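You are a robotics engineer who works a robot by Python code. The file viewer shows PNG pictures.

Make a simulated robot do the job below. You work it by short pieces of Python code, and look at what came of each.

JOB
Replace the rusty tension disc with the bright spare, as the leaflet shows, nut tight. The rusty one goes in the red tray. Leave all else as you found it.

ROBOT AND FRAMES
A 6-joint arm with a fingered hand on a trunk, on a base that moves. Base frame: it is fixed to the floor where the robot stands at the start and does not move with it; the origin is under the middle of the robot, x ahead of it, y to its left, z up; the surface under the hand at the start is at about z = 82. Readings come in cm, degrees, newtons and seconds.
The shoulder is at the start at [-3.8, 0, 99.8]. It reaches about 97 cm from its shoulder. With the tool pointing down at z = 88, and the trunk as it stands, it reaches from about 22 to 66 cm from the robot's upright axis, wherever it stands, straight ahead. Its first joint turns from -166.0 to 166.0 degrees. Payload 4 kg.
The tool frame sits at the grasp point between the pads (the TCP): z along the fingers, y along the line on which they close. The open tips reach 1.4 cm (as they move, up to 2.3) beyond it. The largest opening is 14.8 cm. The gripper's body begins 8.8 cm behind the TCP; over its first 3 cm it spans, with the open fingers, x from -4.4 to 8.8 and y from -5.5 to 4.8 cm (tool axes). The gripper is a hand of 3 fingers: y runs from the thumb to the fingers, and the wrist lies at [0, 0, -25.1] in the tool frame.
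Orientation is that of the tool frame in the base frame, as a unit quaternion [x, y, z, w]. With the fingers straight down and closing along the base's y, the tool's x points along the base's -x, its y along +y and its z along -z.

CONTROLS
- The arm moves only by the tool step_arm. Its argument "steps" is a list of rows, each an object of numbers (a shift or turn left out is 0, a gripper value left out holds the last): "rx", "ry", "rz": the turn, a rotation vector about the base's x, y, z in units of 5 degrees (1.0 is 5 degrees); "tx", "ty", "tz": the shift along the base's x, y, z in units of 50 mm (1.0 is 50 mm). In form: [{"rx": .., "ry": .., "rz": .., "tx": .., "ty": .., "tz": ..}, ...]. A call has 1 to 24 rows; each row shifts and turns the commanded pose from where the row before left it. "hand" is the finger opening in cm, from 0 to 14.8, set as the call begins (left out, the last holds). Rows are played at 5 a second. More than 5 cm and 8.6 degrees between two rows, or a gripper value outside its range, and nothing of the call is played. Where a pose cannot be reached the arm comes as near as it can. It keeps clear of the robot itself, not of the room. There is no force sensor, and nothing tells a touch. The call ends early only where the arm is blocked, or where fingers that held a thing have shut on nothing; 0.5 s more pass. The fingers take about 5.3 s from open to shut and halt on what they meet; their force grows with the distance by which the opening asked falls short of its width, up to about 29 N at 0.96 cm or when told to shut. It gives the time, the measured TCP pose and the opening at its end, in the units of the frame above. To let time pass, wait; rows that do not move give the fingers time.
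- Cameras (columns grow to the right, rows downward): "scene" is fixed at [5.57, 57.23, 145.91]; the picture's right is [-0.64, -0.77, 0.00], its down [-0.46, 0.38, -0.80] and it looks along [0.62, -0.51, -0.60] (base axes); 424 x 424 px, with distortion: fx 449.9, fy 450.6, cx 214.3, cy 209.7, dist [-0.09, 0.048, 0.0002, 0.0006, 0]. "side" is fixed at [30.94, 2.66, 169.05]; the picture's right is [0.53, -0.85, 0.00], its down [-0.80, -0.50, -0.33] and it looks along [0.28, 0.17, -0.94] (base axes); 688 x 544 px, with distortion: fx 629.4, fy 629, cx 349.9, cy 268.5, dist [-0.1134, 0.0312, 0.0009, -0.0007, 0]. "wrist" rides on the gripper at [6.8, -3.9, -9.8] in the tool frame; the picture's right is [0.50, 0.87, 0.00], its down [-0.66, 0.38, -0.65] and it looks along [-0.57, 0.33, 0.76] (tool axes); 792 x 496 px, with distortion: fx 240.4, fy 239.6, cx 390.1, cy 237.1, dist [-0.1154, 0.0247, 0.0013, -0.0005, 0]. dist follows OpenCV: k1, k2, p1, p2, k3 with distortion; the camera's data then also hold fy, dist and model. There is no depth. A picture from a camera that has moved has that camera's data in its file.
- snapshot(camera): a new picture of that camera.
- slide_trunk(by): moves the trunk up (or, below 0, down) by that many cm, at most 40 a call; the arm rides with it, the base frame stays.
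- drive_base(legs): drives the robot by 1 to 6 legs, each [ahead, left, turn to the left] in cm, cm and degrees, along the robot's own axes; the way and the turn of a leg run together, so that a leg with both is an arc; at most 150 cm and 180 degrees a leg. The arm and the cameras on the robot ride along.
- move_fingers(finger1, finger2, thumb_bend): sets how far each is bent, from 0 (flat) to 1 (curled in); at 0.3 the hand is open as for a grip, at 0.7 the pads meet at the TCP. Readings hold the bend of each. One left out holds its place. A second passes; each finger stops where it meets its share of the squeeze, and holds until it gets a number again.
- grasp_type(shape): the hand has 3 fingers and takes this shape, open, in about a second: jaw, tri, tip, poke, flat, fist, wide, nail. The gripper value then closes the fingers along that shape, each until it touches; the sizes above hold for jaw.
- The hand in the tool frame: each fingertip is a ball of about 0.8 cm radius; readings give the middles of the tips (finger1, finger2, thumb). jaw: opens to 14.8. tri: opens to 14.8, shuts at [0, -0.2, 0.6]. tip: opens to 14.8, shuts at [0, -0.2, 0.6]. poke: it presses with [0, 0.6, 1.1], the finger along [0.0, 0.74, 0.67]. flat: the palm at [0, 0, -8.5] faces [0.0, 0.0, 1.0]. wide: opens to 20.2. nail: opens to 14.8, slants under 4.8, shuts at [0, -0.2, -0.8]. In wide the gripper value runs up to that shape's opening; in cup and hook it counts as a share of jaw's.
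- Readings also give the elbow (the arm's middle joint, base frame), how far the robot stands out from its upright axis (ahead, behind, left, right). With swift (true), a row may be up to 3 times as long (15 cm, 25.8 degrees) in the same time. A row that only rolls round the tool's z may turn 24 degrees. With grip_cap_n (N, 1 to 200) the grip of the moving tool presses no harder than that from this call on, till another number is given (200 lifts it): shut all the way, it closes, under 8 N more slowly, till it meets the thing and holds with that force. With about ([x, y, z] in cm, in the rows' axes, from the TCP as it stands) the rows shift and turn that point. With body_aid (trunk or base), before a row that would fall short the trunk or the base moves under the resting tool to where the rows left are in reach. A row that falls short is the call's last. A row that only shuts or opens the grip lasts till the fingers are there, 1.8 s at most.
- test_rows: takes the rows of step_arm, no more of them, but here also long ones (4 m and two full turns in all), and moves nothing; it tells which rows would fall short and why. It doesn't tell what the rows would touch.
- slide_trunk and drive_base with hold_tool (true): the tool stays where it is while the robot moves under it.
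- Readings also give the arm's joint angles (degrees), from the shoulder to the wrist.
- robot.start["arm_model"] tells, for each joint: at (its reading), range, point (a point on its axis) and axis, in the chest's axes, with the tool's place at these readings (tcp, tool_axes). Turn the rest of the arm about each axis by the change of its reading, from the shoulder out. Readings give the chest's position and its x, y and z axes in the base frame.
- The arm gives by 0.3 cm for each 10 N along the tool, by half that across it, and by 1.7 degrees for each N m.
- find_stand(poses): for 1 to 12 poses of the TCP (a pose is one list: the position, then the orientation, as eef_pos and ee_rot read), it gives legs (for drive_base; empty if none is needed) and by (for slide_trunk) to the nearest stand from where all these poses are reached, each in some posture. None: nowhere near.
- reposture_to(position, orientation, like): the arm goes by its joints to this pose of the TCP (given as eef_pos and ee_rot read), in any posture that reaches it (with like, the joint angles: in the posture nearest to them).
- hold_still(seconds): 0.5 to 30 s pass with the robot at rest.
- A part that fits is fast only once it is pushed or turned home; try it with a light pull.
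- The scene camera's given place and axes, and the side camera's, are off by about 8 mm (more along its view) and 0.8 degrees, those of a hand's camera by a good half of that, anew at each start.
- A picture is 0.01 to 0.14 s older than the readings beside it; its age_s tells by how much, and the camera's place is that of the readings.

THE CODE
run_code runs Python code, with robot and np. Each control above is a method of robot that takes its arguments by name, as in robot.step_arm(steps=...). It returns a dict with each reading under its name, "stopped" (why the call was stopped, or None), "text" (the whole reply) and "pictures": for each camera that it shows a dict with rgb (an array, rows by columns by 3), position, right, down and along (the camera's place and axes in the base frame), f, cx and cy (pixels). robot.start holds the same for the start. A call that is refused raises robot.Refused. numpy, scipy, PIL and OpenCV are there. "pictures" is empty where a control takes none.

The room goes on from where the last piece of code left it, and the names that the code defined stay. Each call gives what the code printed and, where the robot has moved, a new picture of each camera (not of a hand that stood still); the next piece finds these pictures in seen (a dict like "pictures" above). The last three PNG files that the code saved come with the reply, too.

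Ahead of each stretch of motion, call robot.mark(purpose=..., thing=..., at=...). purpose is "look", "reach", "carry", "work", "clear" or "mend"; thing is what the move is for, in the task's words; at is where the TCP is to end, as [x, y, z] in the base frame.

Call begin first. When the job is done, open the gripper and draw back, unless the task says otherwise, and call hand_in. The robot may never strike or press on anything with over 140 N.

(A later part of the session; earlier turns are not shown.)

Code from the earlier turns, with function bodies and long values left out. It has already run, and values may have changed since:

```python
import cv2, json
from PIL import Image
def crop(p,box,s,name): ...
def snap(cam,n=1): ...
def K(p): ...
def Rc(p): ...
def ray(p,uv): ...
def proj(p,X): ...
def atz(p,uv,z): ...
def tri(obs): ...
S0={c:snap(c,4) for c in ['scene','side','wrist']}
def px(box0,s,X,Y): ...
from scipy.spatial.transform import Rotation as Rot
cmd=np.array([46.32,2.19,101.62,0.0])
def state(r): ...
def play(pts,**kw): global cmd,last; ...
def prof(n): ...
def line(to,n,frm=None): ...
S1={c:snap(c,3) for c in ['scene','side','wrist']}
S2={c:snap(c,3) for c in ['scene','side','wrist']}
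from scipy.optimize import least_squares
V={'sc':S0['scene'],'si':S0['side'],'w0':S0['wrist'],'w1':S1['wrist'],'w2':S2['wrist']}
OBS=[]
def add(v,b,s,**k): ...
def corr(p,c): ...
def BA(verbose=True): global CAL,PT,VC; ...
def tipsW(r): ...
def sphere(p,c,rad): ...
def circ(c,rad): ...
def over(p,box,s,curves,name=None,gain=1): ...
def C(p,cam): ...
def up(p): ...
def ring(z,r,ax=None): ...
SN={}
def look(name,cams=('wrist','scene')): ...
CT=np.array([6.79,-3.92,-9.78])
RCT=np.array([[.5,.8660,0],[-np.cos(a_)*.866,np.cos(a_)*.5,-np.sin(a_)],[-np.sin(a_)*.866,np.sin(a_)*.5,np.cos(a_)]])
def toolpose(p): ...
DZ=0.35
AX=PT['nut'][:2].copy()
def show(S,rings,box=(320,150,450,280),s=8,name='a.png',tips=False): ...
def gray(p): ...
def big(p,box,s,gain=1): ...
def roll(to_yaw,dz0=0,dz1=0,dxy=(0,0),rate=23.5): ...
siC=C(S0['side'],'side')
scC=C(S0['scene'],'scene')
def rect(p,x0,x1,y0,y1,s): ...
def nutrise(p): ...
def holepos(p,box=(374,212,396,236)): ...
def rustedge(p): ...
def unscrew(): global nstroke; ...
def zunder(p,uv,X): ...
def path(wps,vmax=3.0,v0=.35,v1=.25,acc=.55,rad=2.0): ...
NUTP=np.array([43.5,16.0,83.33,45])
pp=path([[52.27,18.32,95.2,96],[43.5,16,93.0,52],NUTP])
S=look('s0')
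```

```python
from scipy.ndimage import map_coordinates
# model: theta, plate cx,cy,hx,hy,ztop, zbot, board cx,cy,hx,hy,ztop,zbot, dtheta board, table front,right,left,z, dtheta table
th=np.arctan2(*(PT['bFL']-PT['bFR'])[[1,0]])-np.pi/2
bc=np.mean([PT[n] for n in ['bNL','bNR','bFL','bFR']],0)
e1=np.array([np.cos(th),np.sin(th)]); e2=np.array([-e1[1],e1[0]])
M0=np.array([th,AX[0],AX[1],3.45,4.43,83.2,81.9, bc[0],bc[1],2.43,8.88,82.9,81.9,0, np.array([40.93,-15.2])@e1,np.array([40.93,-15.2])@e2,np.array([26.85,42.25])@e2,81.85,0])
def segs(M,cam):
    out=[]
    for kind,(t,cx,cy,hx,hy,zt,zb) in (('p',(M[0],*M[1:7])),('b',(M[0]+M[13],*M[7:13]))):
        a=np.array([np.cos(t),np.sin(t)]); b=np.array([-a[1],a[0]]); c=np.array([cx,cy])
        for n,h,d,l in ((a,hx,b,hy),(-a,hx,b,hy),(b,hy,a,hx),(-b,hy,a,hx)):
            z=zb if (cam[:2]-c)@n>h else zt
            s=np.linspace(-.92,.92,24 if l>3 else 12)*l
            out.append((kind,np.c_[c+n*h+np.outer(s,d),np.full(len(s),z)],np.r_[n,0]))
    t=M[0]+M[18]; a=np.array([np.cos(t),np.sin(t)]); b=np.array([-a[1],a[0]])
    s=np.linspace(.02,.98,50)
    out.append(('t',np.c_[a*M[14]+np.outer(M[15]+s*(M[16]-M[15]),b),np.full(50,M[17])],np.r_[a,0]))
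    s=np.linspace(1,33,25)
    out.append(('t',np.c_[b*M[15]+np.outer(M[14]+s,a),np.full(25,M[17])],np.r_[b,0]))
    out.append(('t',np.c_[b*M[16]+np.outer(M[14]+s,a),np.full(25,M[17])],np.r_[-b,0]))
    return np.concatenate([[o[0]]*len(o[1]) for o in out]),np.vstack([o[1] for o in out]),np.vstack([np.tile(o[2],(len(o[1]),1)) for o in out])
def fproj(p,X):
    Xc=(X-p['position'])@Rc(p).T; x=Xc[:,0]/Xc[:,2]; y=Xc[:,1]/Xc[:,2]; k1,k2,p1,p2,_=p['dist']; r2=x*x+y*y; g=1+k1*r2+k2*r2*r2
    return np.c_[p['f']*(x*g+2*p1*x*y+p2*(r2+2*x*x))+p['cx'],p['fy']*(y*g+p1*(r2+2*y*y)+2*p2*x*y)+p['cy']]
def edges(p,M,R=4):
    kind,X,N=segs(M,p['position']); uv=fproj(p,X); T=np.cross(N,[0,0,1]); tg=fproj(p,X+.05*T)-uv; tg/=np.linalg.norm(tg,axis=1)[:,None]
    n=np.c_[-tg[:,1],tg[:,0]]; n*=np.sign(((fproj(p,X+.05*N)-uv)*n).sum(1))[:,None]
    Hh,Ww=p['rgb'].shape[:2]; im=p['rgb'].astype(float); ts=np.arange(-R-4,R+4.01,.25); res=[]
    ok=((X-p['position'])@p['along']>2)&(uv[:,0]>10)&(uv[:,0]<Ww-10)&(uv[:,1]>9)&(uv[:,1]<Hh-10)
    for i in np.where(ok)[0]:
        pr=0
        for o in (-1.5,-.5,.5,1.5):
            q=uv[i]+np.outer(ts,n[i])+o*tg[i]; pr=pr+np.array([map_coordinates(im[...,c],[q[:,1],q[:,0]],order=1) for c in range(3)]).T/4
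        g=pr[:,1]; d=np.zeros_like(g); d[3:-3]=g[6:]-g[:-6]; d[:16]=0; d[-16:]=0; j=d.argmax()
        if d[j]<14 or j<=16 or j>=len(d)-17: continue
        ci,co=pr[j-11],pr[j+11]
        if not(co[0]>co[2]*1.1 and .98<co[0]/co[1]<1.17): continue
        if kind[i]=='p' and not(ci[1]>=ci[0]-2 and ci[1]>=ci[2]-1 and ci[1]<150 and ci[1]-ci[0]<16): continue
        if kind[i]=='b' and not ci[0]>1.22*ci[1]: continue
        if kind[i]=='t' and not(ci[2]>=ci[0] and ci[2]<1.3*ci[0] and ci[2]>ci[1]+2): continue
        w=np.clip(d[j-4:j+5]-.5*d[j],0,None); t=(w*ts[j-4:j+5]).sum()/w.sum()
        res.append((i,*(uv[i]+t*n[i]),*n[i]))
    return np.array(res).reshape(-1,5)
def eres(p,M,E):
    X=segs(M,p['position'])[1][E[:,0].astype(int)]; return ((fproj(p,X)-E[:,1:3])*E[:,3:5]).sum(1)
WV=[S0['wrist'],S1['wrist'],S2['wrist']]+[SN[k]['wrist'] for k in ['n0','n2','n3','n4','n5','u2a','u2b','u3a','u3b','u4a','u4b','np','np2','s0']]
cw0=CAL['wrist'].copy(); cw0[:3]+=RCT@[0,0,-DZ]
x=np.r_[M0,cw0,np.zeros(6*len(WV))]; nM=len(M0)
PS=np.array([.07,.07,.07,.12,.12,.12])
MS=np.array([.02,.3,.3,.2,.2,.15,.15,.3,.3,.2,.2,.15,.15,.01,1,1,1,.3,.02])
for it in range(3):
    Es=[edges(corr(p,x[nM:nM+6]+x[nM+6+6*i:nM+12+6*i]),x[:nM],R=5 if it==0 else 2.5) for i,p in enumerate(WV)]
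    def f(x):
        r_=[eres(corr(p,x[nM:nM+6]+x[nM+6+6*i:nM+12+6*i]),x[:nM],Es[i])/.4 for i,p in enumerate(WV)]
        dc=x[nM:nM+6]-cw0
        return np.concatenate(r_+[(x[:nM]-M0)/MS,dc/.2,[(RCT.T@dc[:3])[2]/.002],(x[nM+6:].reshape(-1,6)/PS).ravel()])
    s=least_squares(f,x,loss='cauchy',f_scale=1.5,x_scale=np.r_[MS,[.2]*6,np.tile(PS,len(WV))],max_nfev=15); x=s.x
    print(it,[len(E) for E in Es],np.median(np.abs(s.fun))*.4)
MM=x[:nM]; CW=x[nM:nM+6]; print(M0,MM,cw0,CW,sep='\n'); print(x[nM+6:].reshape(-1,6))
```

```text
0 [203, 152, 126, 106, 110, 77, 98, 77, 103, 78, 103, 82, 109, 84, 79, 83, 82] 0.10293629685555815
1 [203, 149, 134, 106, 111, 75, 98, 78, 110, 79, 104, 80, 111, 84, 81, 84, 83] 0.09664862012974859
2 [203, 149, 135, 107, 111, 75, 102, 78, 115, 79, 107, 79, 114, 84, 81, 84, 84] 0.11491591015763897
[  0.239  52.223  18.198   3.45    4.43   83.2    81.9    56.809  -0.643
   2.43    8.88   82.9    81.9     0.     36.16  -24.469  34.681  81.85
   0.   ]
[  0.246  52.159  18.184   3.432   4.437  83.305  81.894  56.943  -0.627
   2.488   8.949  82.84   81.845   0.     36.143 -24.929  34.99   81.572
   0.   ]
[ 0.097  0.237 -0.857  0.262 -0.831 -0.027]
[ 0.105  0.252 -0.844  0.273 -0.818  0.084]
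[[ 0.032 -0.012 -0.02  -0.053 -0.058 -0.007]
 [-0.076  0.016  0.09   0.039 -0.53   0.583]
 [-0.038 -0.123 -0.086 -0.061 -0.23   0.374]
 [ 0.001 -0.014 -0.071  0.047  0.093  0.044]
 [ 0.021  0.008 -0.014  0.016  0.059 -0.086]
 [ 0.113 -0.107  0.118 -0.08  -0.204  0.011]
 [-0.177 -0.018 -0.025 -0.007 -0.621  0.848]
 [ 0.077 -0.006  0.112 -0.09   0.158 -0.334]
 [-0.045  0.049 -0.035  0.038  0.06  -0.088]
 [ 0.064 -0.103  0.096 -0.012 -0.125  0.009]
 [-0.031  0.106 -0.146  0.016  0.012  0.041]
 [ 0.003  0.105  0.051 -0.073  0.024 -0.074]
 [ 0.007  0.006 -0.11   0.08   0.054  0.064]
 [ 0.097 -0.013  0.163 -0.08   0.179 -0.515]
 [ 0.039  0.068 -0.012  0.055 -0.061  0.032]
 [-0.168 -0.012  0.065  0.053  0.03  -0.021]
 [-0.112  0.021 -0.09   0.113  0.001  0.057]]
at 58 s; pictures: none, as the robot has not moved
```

```python
def prior(d): return np.r_[d[:3]/.08,(RCT.T@d[3:])/[.12,.12,.6]]
for it in range(2):
    Es=[edges(corr(p,x[nM:nM+6]+x[nM+6+6*i:nM+12+6*i]),x[:nM],R=2.5) for i,p in enumerate(WV)]
    def f(x):
        r_=[eres(corr(p,x[nM:nM+6]+x[nM+6+6*i:nM+12+6*i]),x[:nM],Es[i])/.4 for i,p in enumerate(WV)]
        dc=x[nM:nM+6]-cw0
        return np.concatenate(r_+[(x[:nM]-M0)/MS,dc/.2,[(RCT.T@dc[:3])[2]/.002]]+[prior(d) for d in x[nM+6:].reshape(-1,6)])
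    s=least_squares(f,x,loss='soft_l1',f_scale=1.5,x_scale=np.r_[MS,[.2]*6,np.tile(PS,len(WV))],max_nfev=15); x=s.x
MM=x[:nM].copy(); CW=x[nM:nM+6].copy(); print(MM,CW)
def refine(p):
    d=np.zeros(6)
    for it in range(3):
        E=edges(corr(p,CW+d),MM,R=6 if it==0 else 2.5)
        s=least_squares(lambda d:np.r_[eres(corr(p,CW+d),MM,E)/.4,prior(d)],d,loss='cauchy' if it else 'soft_l1',f_scale=2); d=s.x
    q=corr(p,CW+d)
    Rn=Rot.from_rotvec(np.radians(CW[3:])).as_matrix().T@Rc(q); Rt=Rot.from_matrix(Rn.T@RCT)
    q['tcp']=q['position']-Rn.T@CW[:3]-Rt.apply(CT); q['Rt']=Rt; q['ne']=len(E); q['rms']=np.median(np.abs(s.fun))*.4
    return q
RF={'w0':refine(S0['wrist']),'w1':refine(S1['wrist']),'w2':refine(S2['wrist'])}
for k,S_ in SN.items():
    q=RF[k]=S_['wr']=refine(S_['wrist']); print(k,q['tcp'],'-cmd',q['tcp']-S_['cmd'][:3],q['Rt'].apply([0,0,1])[:2],q['ne'],round(q['rms'],2))
RF['w3']=RF['n0']
PW={}
for n in PT:
    ob=[(RF[o[0]],o[2]) for o in OBS if o[1]==n and o[0][0]=='w']
    if len(ob)>1: PW[n],e=tri(ob); print(n,PW[n],np.round(e,2),PT[n]+[0,0,DZ])
```

```text
[  0.246  52.151  18.194   3.432   4.447  83.291  81.893  56.933  -0.637
   2.492   8.955  82.824  81.836   0.     36.127 -24.917  35.044  81.574
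   0.   ] [ 0.098  0.242 -0.853  0.305 -0.832  0.06 ]
n0 [52.189 18.086 91.887] -cmd [-0.001 -0.154  0.037] [-0.001 -0.002] 114 0.15
n1 [52.156 18.078 91.916] -cmd [-0.114 -0.242  0.066] [-0.    -0.002] 118 0.14
n2 [52.237 18.098 91.693] -cmd [-0.033 -0.222 -0.237] [ 0.    -0.001] 112 0.1
n3 [51.985 18.176 91.781] -cmd [-0.285 -0.144 -0.349] [-0.007 -0.007] 75 0.09
n4 [52.286 18.165 91.959] -cmd [ 0.016 -0.155 -0.021] [-0.     0.003] 113 0.12
n4b [52.276 18.17  91.923] -cmd [ 0.006 -0.15  -0.057] [0.    0.003] 117 0.17
n5 [52.12  18.215 91.929] -cmd [-0.15  -0.105 -0.501] [-0.004  0.   ] 75 0.12
u2a [52.259 18.142 91.954] -cmd [-0.011 -0.178 -0.106] [0.003 0.003] 117 0.13
u2b [52.174 18.157 91.993] -cmd [-0.096 -0.163 -0.517] [-0.001 -0.002] 78 0.12
u3a [52.287 18.301 92.119] -cmd [ 0.017 -0.019 -0.036] [-0.004  0.001] 114 0.14
u3b [52.09  18.286 92.123] -cmd [-0.18  -0.034 -0.482] [-0.004 -0.001] 79 0.14
u4a [52.251 18.21  92.293] -cmd [-0.019 -0.11   0.043] [-0.     0.001] 118 0.12
u4b [52.101 18.307 92.538] -cmd [-0.169 -0.013 -0.162] [0.001 0.001] 83 0.19
np [43.511 15.75  83.452] -cmd [ 0.011 -0.25   0.122] [-0.004  0.001] 81 0.11
np1 [43.506 15.765 83.436] -cmd [ 0.006 -0.235  0.306] [-0.003  0.   ] 81 0.12
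np2 [43.453 15.812 83.446] -cmd [-0.047 -0.188  0.316] [-0.001  0.   ] 84 0.12
s0 [43.345 15.811 84.741] -cmd [-8.925 -2.509 -7.759] [-0.001  0.001] 83 0.1
bFL [57.122  8.579 82.826] [0.05 0.07 0.02 0.1 ] [57.057  8.552 82.901]
bFR [61.586 -8.763 82.589] [0.02 0.02] [61.273 -8.725 82.892]
bNL [52.387  7.382 82.842] [0.03 0.06 0.04 0.05] [52.326  7.408 82.908]
bs1 [56.168  2.23  82.966] [0.02 0.04 0.02 0.04] [56.055  2.25  83.065]
bs2 [57.602 -3.504 83.064] [0.04 0.04] [57.505 -3.555 83.081]
nut [52.193 18.201 91.865] [0.04 0.04 0.02 0.03] [52.223 18.198 91.936]
pFL [54.435 23.384 83.068] [0.02 0.03 0.03] [54.486 23.31  83.238]
pFR [56.667 14.817 83.093] [0.29 0.11 0.09 0.15] [56.696 14.728 83.21 ]
pNR [49.925 13.055 83.094] [0.01 0.03 0.02 0.01] [49.93  13.09  83.229]
peg1 [55.447  5.103 84.698] [0.05 0.01 0.02 0.05] [55.361  5.116 84.771]
peg2 [56.912 -0.676 84.829] [0.02 0.02] [56.773 -0.683 84.963]
peg3 [58.346 -6.496 84.827] [0.03 0.03] [58.142 -6.457 85.022]
sL [50.691 23.857 82.04 ] [0.09 0.09] [50.795 23.746 82.224]
sR [53.542 12.68  82.08 ] [0.06 0.06 0.02 0.01] [53.514 12.684 82.247]
spare [55.525  5.12  84.506] [0.07 0.05 0.04 0.07] [55.433  5.122 84.594]
at 58 s; pictures: none, as the robot has not moved
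```

```python
SH=0.25
CW[:3]+=RCT@[0,0,-SH]; MM[[5,6,11,12,17]]+=SH
for k,q in {id(q):q for q in RF.values()}.items(): q['position']=q['position']+[0,0,SH]
for n in PW: PW[n]=PW[n]+[0,0,SH]
AX=PW['nut'][:2].copy()
nutP=tri([(RF['np2'],holepos(SN['np2']['wrist'])),(RF['s0'],px((335,140),10,484,673))]); print('nut parked',nutP)
NP=atz(RF['s0'],px((335,140),10,484,673),83.37); print(NP,atz(RF['np2'],holepos(SN['np2']['wrist']),83.37))
# refit the fixed cameras to this frame
FIX={}
for v,cam in (('sc','scene'),('si','side')):
    ob=[(PW[o[1]],o[2],.25 if o[1]=='nut' else .6) for o in OBS if o[0]==v and o[1] in PW and o[1] not in('bFR','peg3')]
    c0=CAL[cam].copy(); c0[:3]+=Rc(V[v])@[0,0,DZ+.17]
    s=least_squares(lambda c:np.r_[((fproj(corr(V[v],c),np.array([o[0] for o in ob]))-[o[1] for o in ob])/[[o[2]] for o in ob]).ravel(),(c-c0)/[.3,.3,.5,.2,.2,.2]],c0,loss='soft_l1')
    FIX[cam]=s.x; print(cam,s.x-c0,s.cost)
def C(p,cam): return refine(p) if cam=='wrist' else corr(p,FIX[cam])
for k,S_ in SN.items(): S_['sc']=C(S_['scene'],'scene')
siC=C(S2['side'],'side'); scC=C(S0['scene'],'scene')
for n in ('peg1','peg2','peg3','spare','top2'):
    print(n,*tri([(RF[o[0]] if o[0][0]=='w' else {'sc':scC,'si':siC}[o[0]],o[2]) for o in OBS if o[1]==n]))
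def show(S,rings,box=(330,140,440,250),s=9,name='a.png',tips=False,dz=1.5):
    q=S['wr']; t,Rt=q['tcp'],q['Rt']; ft=np.array(S['r']['fingertips']); T=t+Rt.apply(ft)
    rr=np.hypot(ft[:,0],ft[:,1]); U=np.array([[.866,.5],[-.866,.5],[0,-1]]); c=2/3*U.T@rr
    print('tcp',t,'minus cmd',t-S['cmd'][:3],'z axis',Rt.apply([0,0,1])[:2],q['ne'],round(q['rms'],2),'radii',rr,'grip off',Rt.apply([c[0],c[1],0])[:2])
    a=over(q,box,s,list(rings)+([sphere(q,k,.8) for k in T] if tips else []),gain=1.3)
    u,v=proj(S['sc'],t-[0,0,dz])[0].astype(int)
    b=over(S['sc'],(u-20,v-25,u+20,v+25),20,list(rings)+([sphere(S['sc'],k,.8) for k in T] if tips else []),gain=1.3)
    b=cv2.resize(b,(int(b.shape[1]*a.shape[0]/b.shape[0]),a.shape[0])); Image.fromarray(np.hstack([a,b])).save(name)
show(SN['np2'],[ring(83.37,1.1,NP),ring(82.07,1.1,NP),ring(83.37,.3,NP)],box=(320,150,450,280),s=8,tips=True)
STK=[ring(91.55,.26),ring(90.75,.53),ring(88.8,.88),ring(88.03,1.48),ring(88.7,.93),ring(87.3,1.48)]
show(SN['u4b'],STK,name='b.png')
Image.fromarray(np.hstack([over(SN['s0']['sc'],(198,243,232,290),22,STK),over(SN['s0']['sc'],(198,243,232,290),22,[])])).save('c.png')
```

```text
nut parked (array([43.444, 15.866, 83.242]), [0.046042039113273335, 0.04604203911328088])
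[43.466 15.785 83.37 ] [43.372 15.771 83.37 ]
scene [ 0.107  0.107 -0.139 -0.047  0.085  0.118] 4.798640962114053
side [ 0.061 -0.069 -0.307  0.028  0.068  0.333] 5.840038330509544
peg1 [55.44   5.111 84.951] [0.0385915134070879, 0.04153675906003285, 0.007482437001404057, 0.030719146592146113, 0.058785431769781356]
peg2 [56.894 -0.686 85.086] [0.013468641128368392, 0.02219631565539577, 0.015420881955381343, 0.03380996061329347]
peg3 [58.318 -6.492 85.122] [0.05669684122141464, 0.02769458724610696, 0.03786431343825295, 0.04471713351872654]
spare [55.507  5.111 84.726] [0.06978573944374215, 0.030446265265243716, 0.06208186002672768, 0.05746944617393493, 0.03973673461406791, 0.08563899042118052]
top2 [56.816 -0.665 84.514] [0.01941379915090573, 0.019413799150911112]
tcp [43.453 15.812 83.446] minus cmd [-0.047 -0.188  0.316] z axis [-0.001  0.   ] 84 0.12 radii [2.336 2.446 2.27 ] grip off [-0.012  0.102]
tcp [52.101 18.307 92.538] minus cmd [-0.169 -0.013 -0.162] z axis [0.001 0.001] 83 0.19 radii [1.739 1.536 1.54 ] grip off [-0.053 -0.123]
at 58 s; pictures: a.png, b.png, c.png
```

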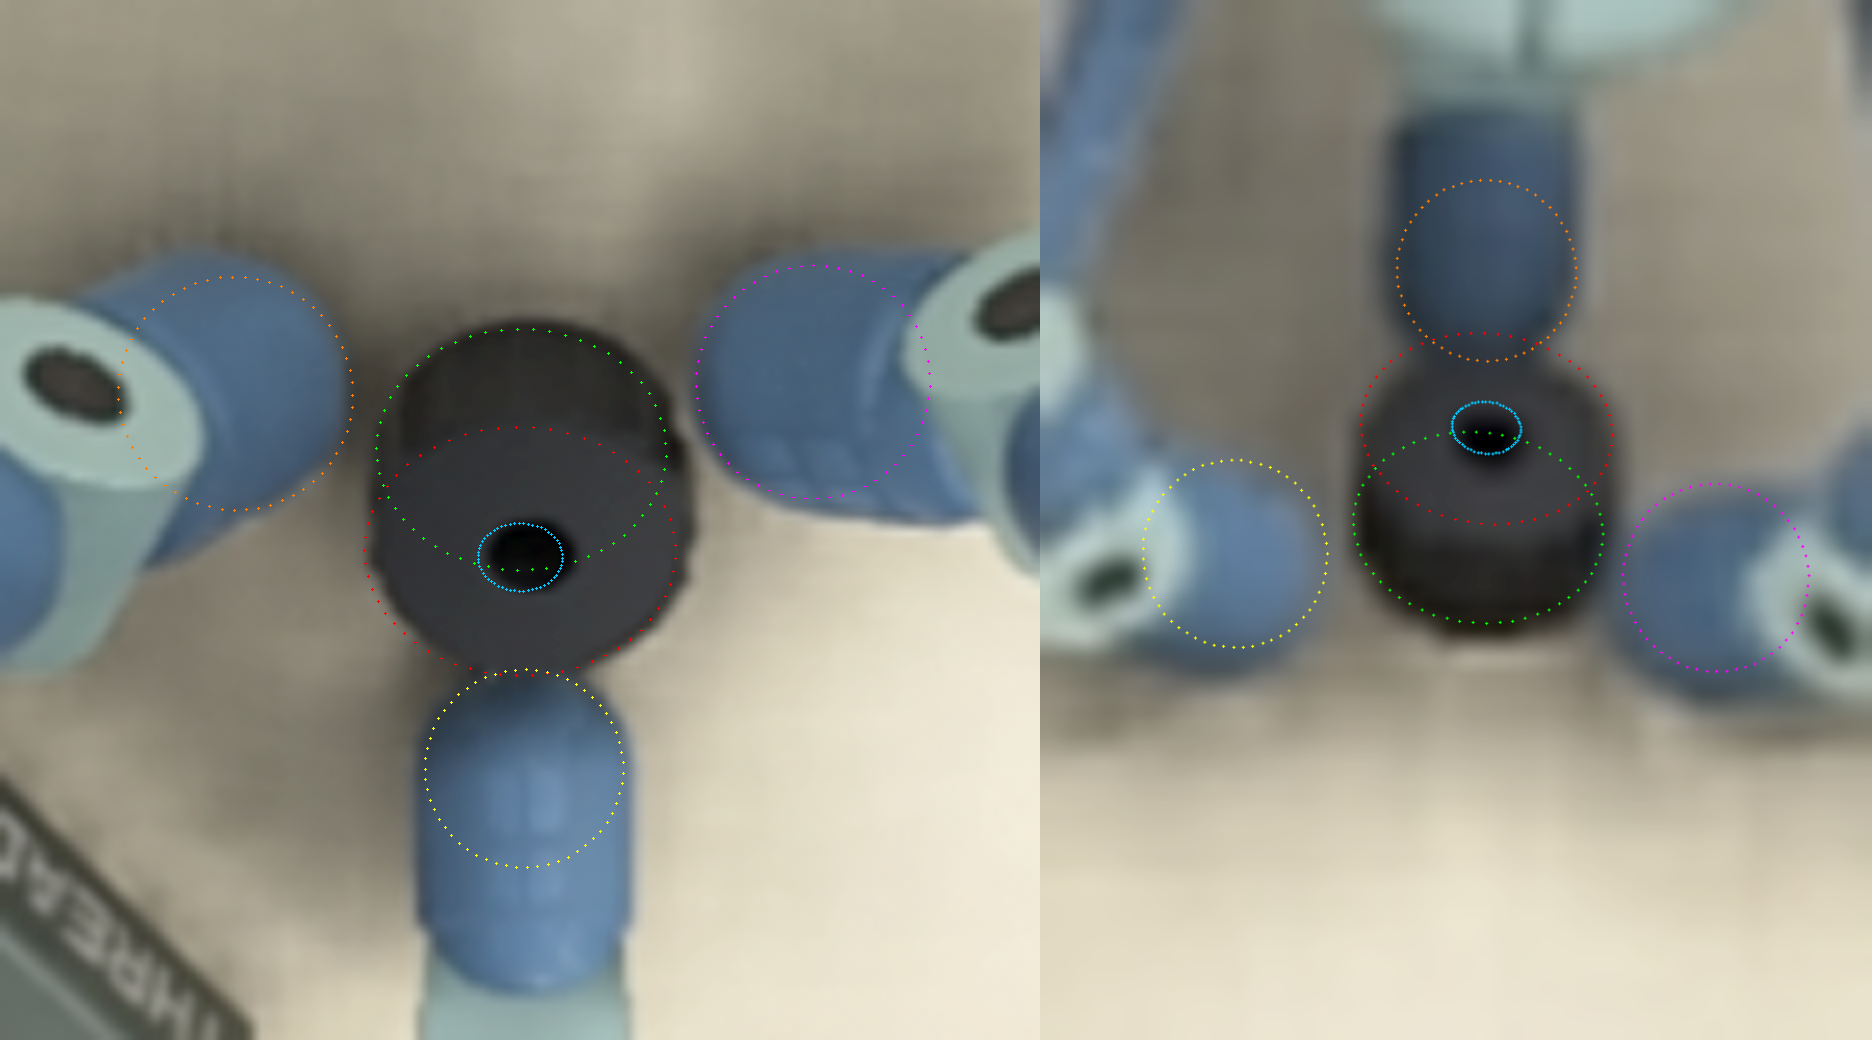

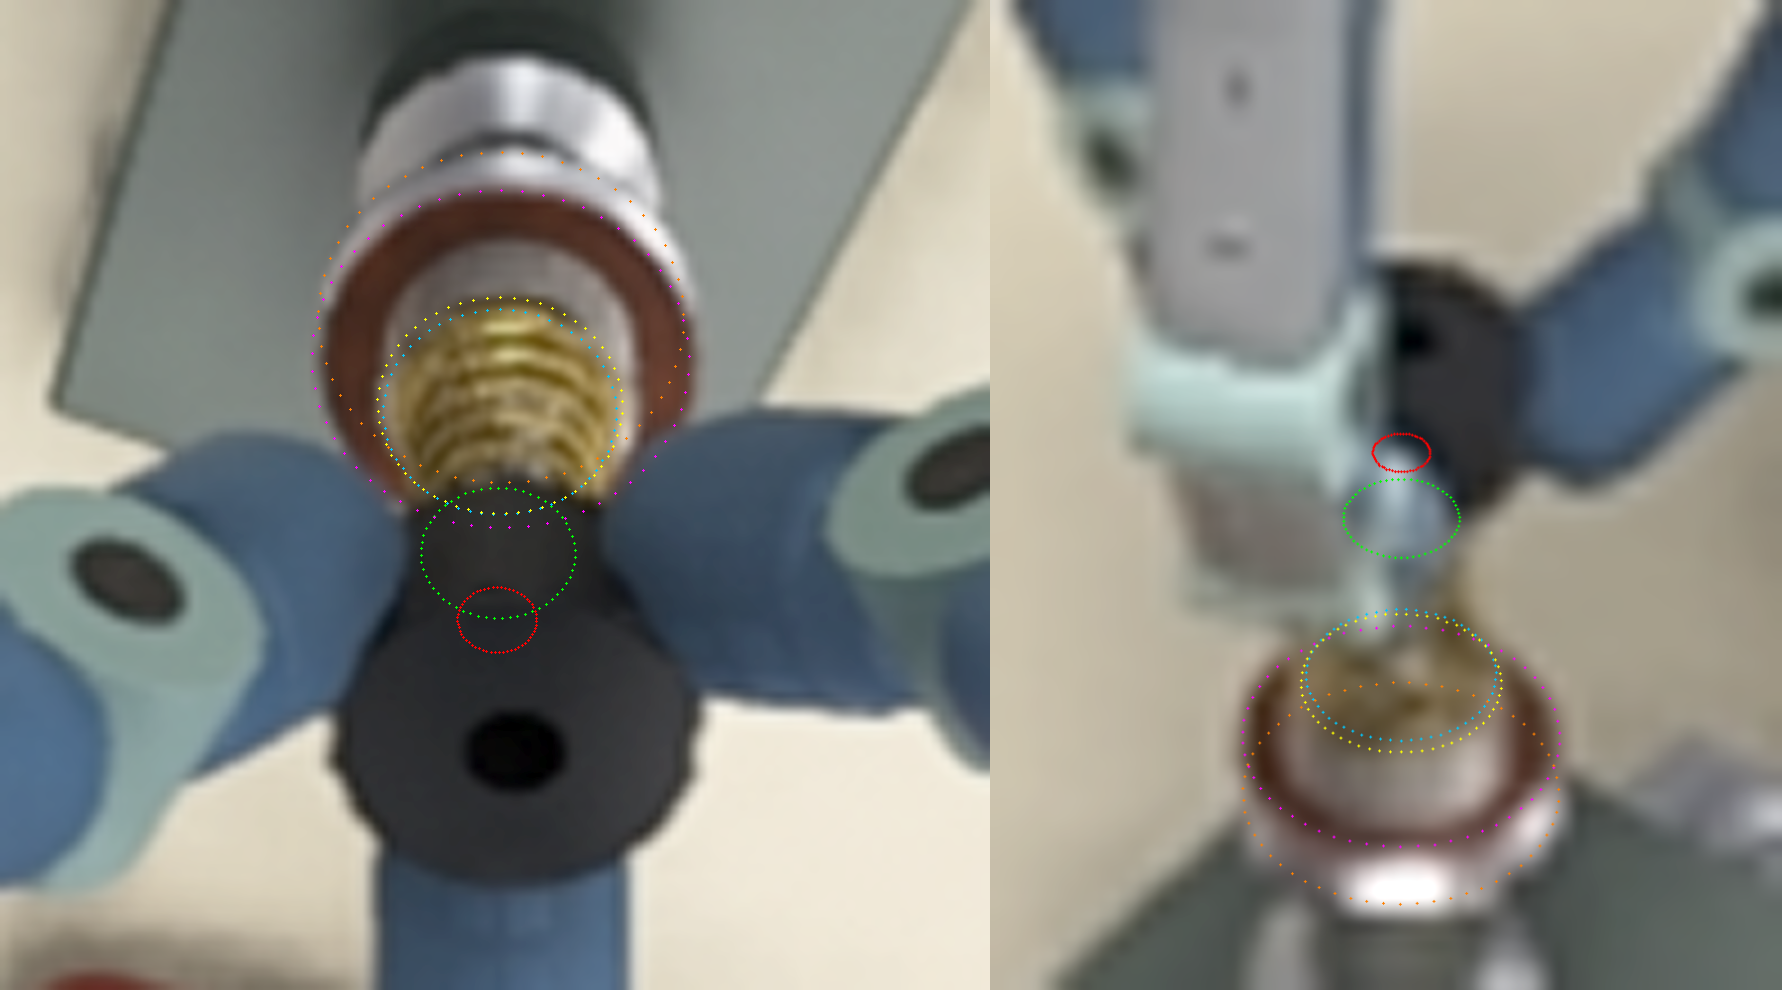

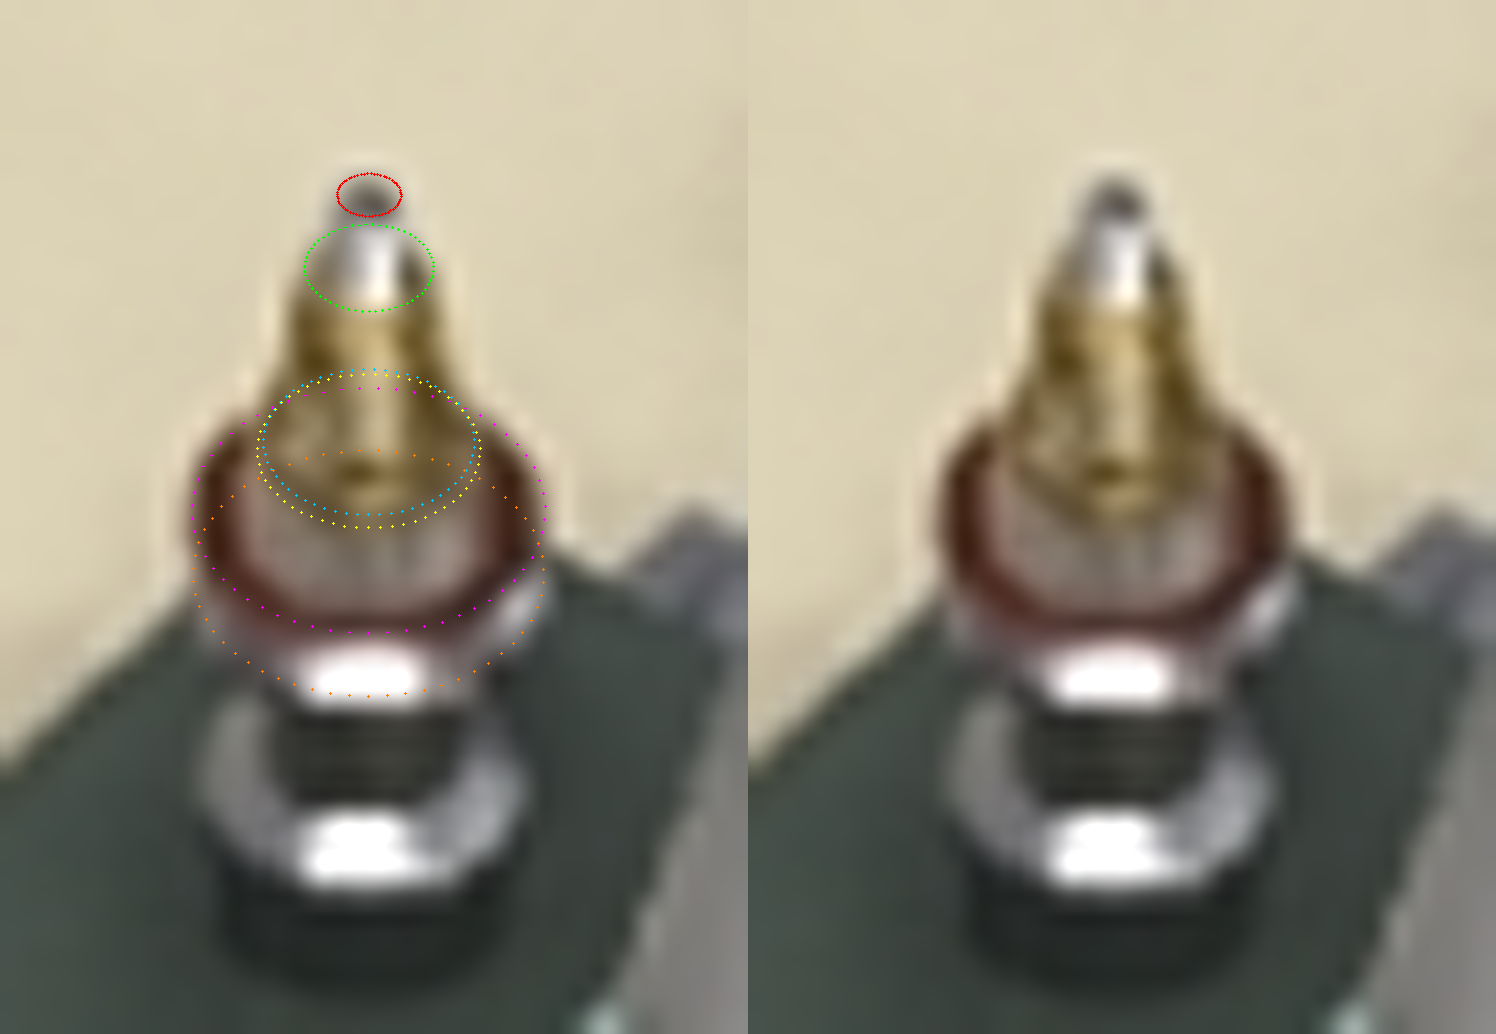

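```python
cmd=np.array([43.34,15.83,84.72,45.0])
_play=play
def play(pts,**kw):
    r=_play(pts,**kw)
    if r['stopped']: raise RuntimeError(r['stopped'])
    return r
robot.mark(purpose='reach',thing='spring',at=[52.19,18.2,90.35])
r=play(path([[43.34,15.83,95.0,45],[52.19,18.2,96.3,45],[52.19,18.2,90.35,45]],v1=.4),hand=2.6)
S=look('s1')
show(S,STK,box=(330,160,440,270))
```

```text
t 60.7 stop None cmd [52.19 18.2  90.35 45.  ] pos [52.24, 18.38, 90.34] roterr [0.018 0.256 0.028] gap 2.56 
 tips [[1.78, 1.14, 0.61], [-1.83, 1.0, 0.58], [-0.06, -2.12, 0.58]] bend [0.63, 0.63, 0.63] j [-19.4, 27.4, 0.0, 77.2, -4.0, 64.9, -114.3]
tcp [52.136 18.106 90.41 ] minus cmd [-0.054 -0.094  0.06 ] z axis [-0.003  0.002] 76 0.06 radii [2.114 2.085 2.121] grip off [-0.002 -0.022]
at 61 s; pictures: scene, wrist, side, a.png
```

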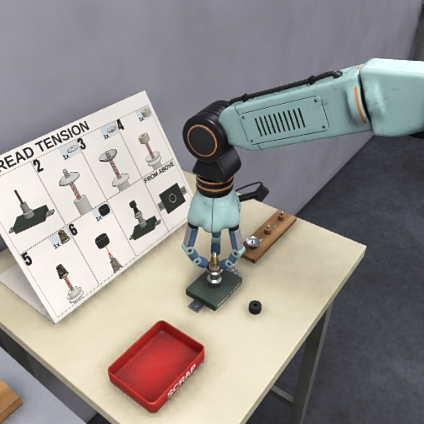

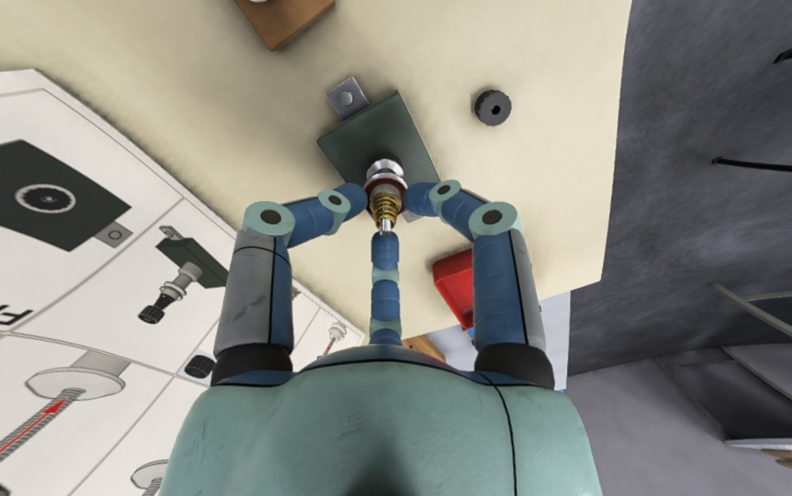

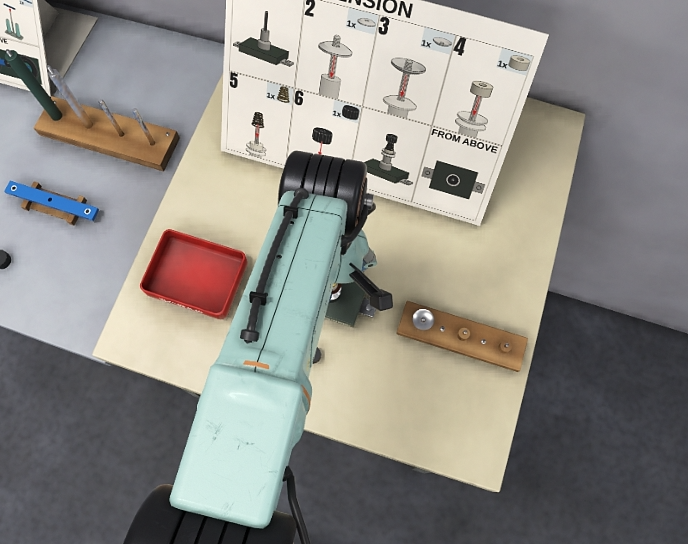

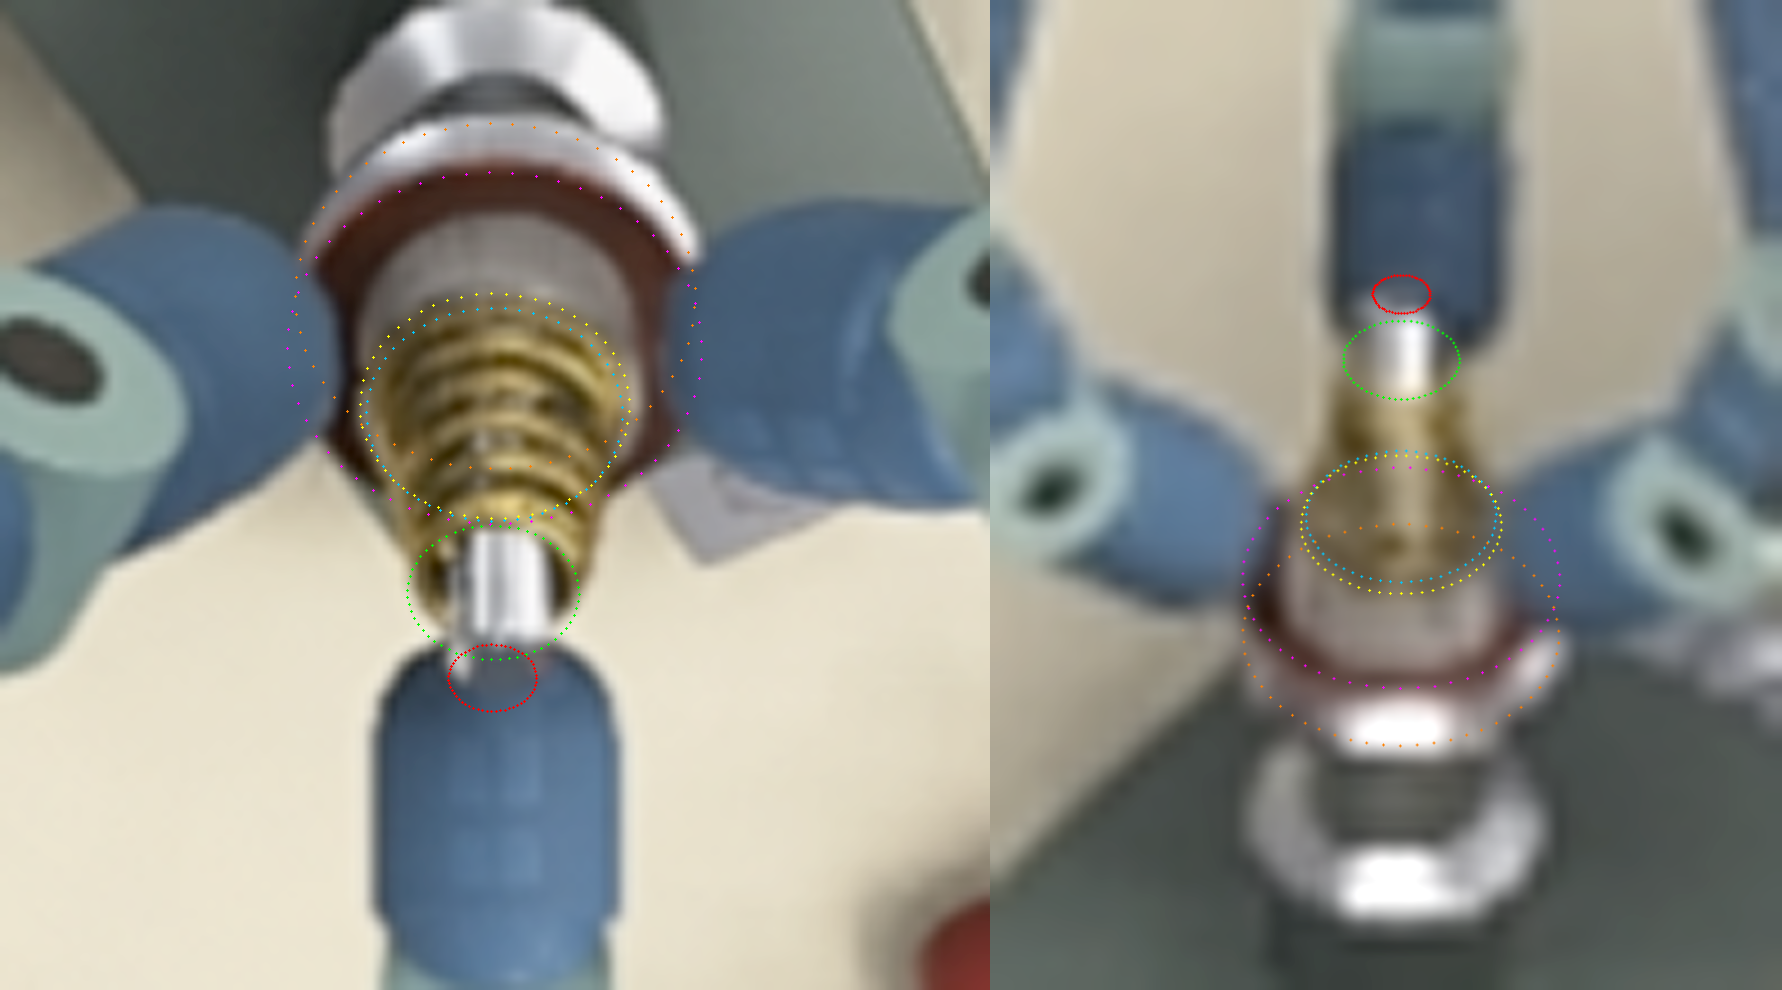

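```python
r=play([cmd.copy()],hand=0,grip_cap_n=5)
S=look('s2')
show(S,STK,box=(330,160,440,270),name='b.png')
```

```text
t 62.0 stop None cmd [52.19 18.2  90.35 45.  ] pos [52.22, 18.38, 90.36] roterr [0.018 0.256 0.028] gap 1.0 
 tips [[1.13, 0.6, 0.56], [-1.22, 0.71, 0.67], [-0.01, -1.38, 0.6]] bend [0.67, 0.67, 0.67] j [-19.4, 27.4, 0.0, 77.3, -4.1, 64.9, -114.3]
tcp [52.11  18.157 90.364] minus cmd [-0.08  -0.043  0.014] z axis [-0.002  0.002] 80 0.07 radii [1.279 1.412 1.38 ] grip off [0.07  0.038]
at 62 s; pictures: scene, wrist, side, b.png
```

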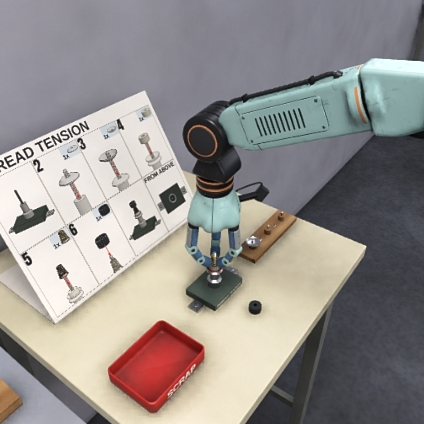

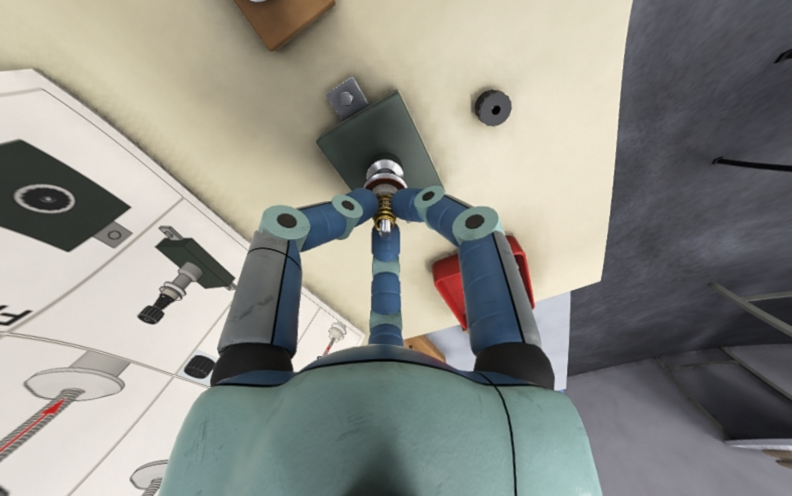

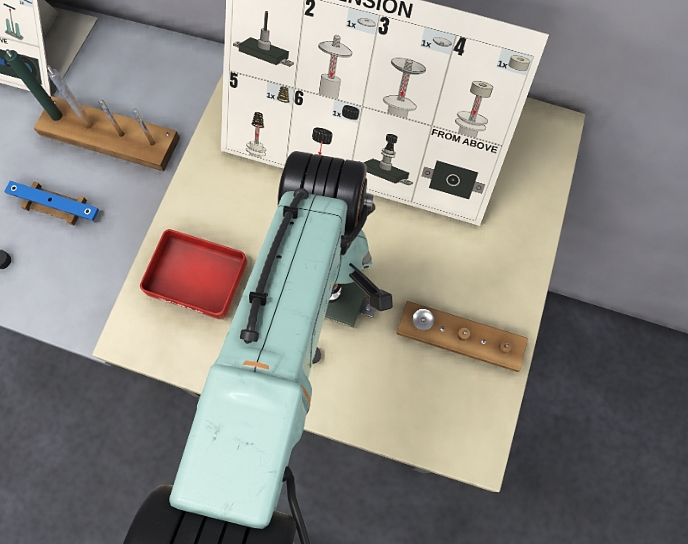

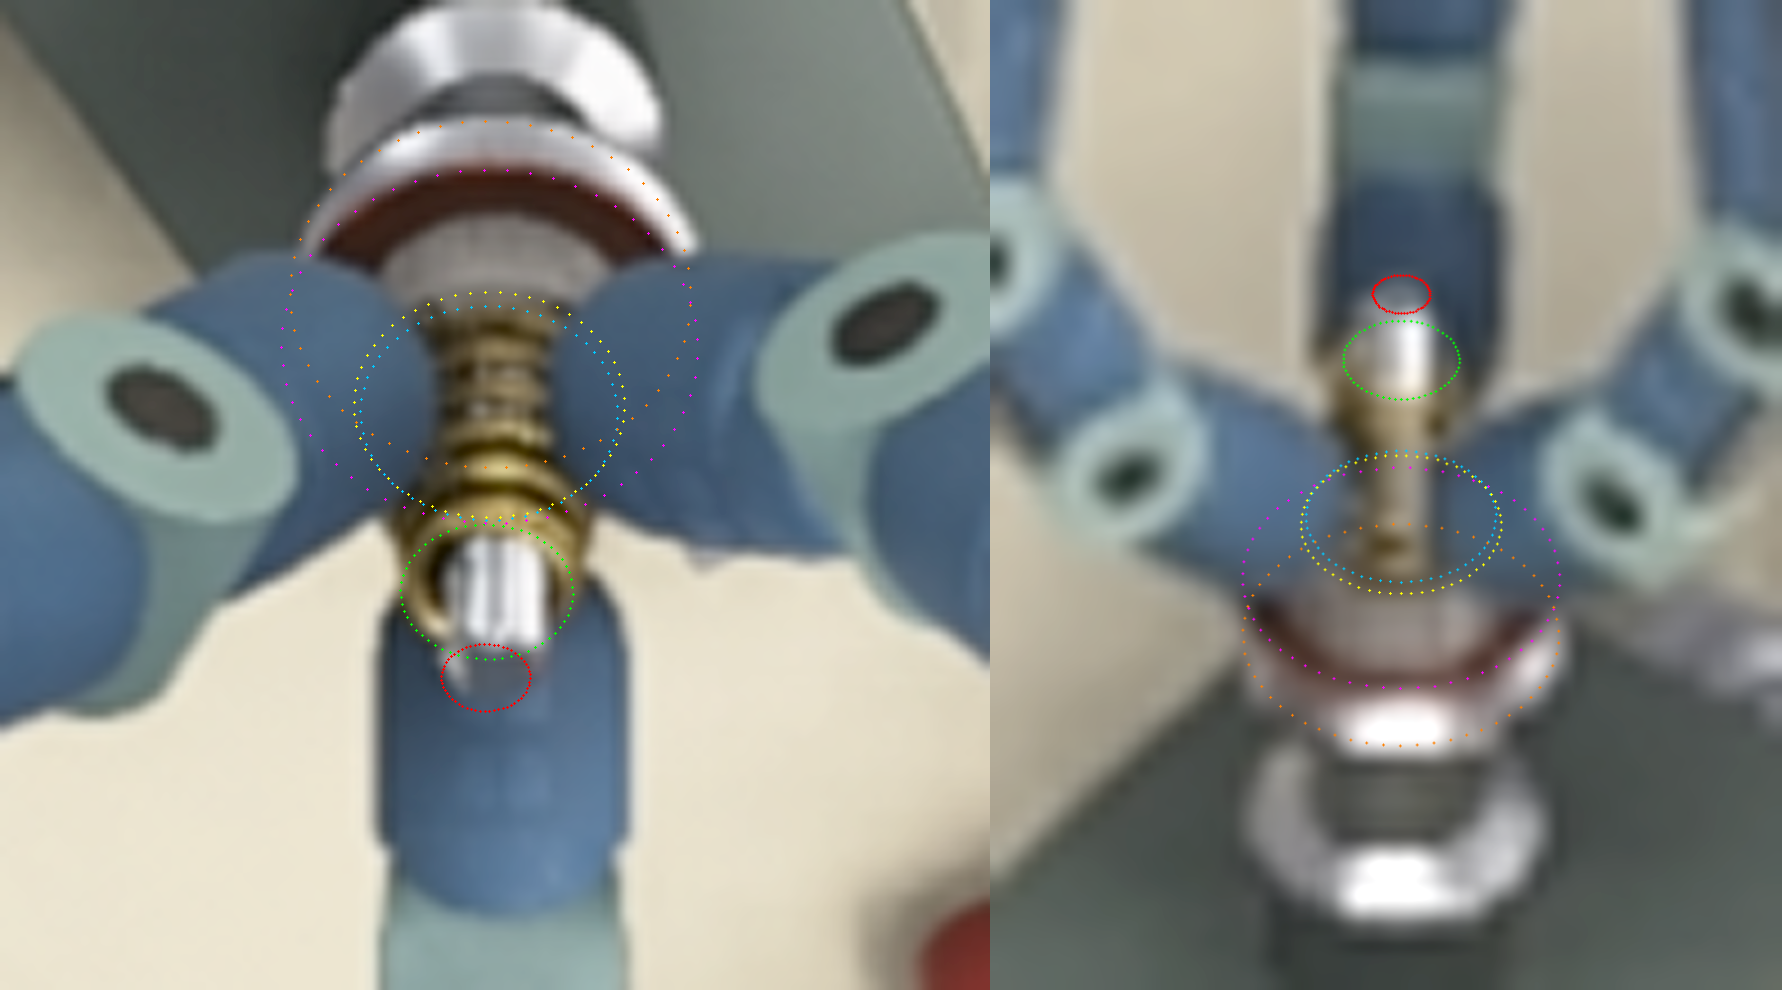

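```python
SPRP=np.array([45.5,8.5,83.62,45])
robot.mark(purpose='carry',thing='spring',at=SPRP[:3].tolist())
r=play(line([52.17,18.2,93.9,45],6))
S=look('s3')
d=S['wr']['tcp']-SN['s2']['wr']['tcp']
show(S,STK+[ring(90.75+d[2],.53,AX+d[:2]),ring(88.8+d[2],.88,AX+d[:2])],box=(330,140,440,250),dz=2.5)
```

```text
t 63.5 stop None cmd [52.17 18.2  93.9  45.  ] pos [52.2, 18.24, 94.0] roterr [-0.044  0.106  0.028] gap 1.1 
 tips [[0.99, 0.74, 0.56], [-1.22, 0.71, 0.67], [-0.01, -1.38, 0.6]] bend [0.67, 0.67, 0.67] j [-19.6, 25.7, 0.0, 74.2, -4.0, 69.6, -114.4]
tcp [52.13  18.071 93.792] minus cmd [-0.04  -0.129 -0.108] z axis [-0.003  0.004] 101 0.13 radii [1.236 1.412 1.38 ] grip off [0.098 0.045]
at 64 s; pictures: scene, wrist, side, a.png
```

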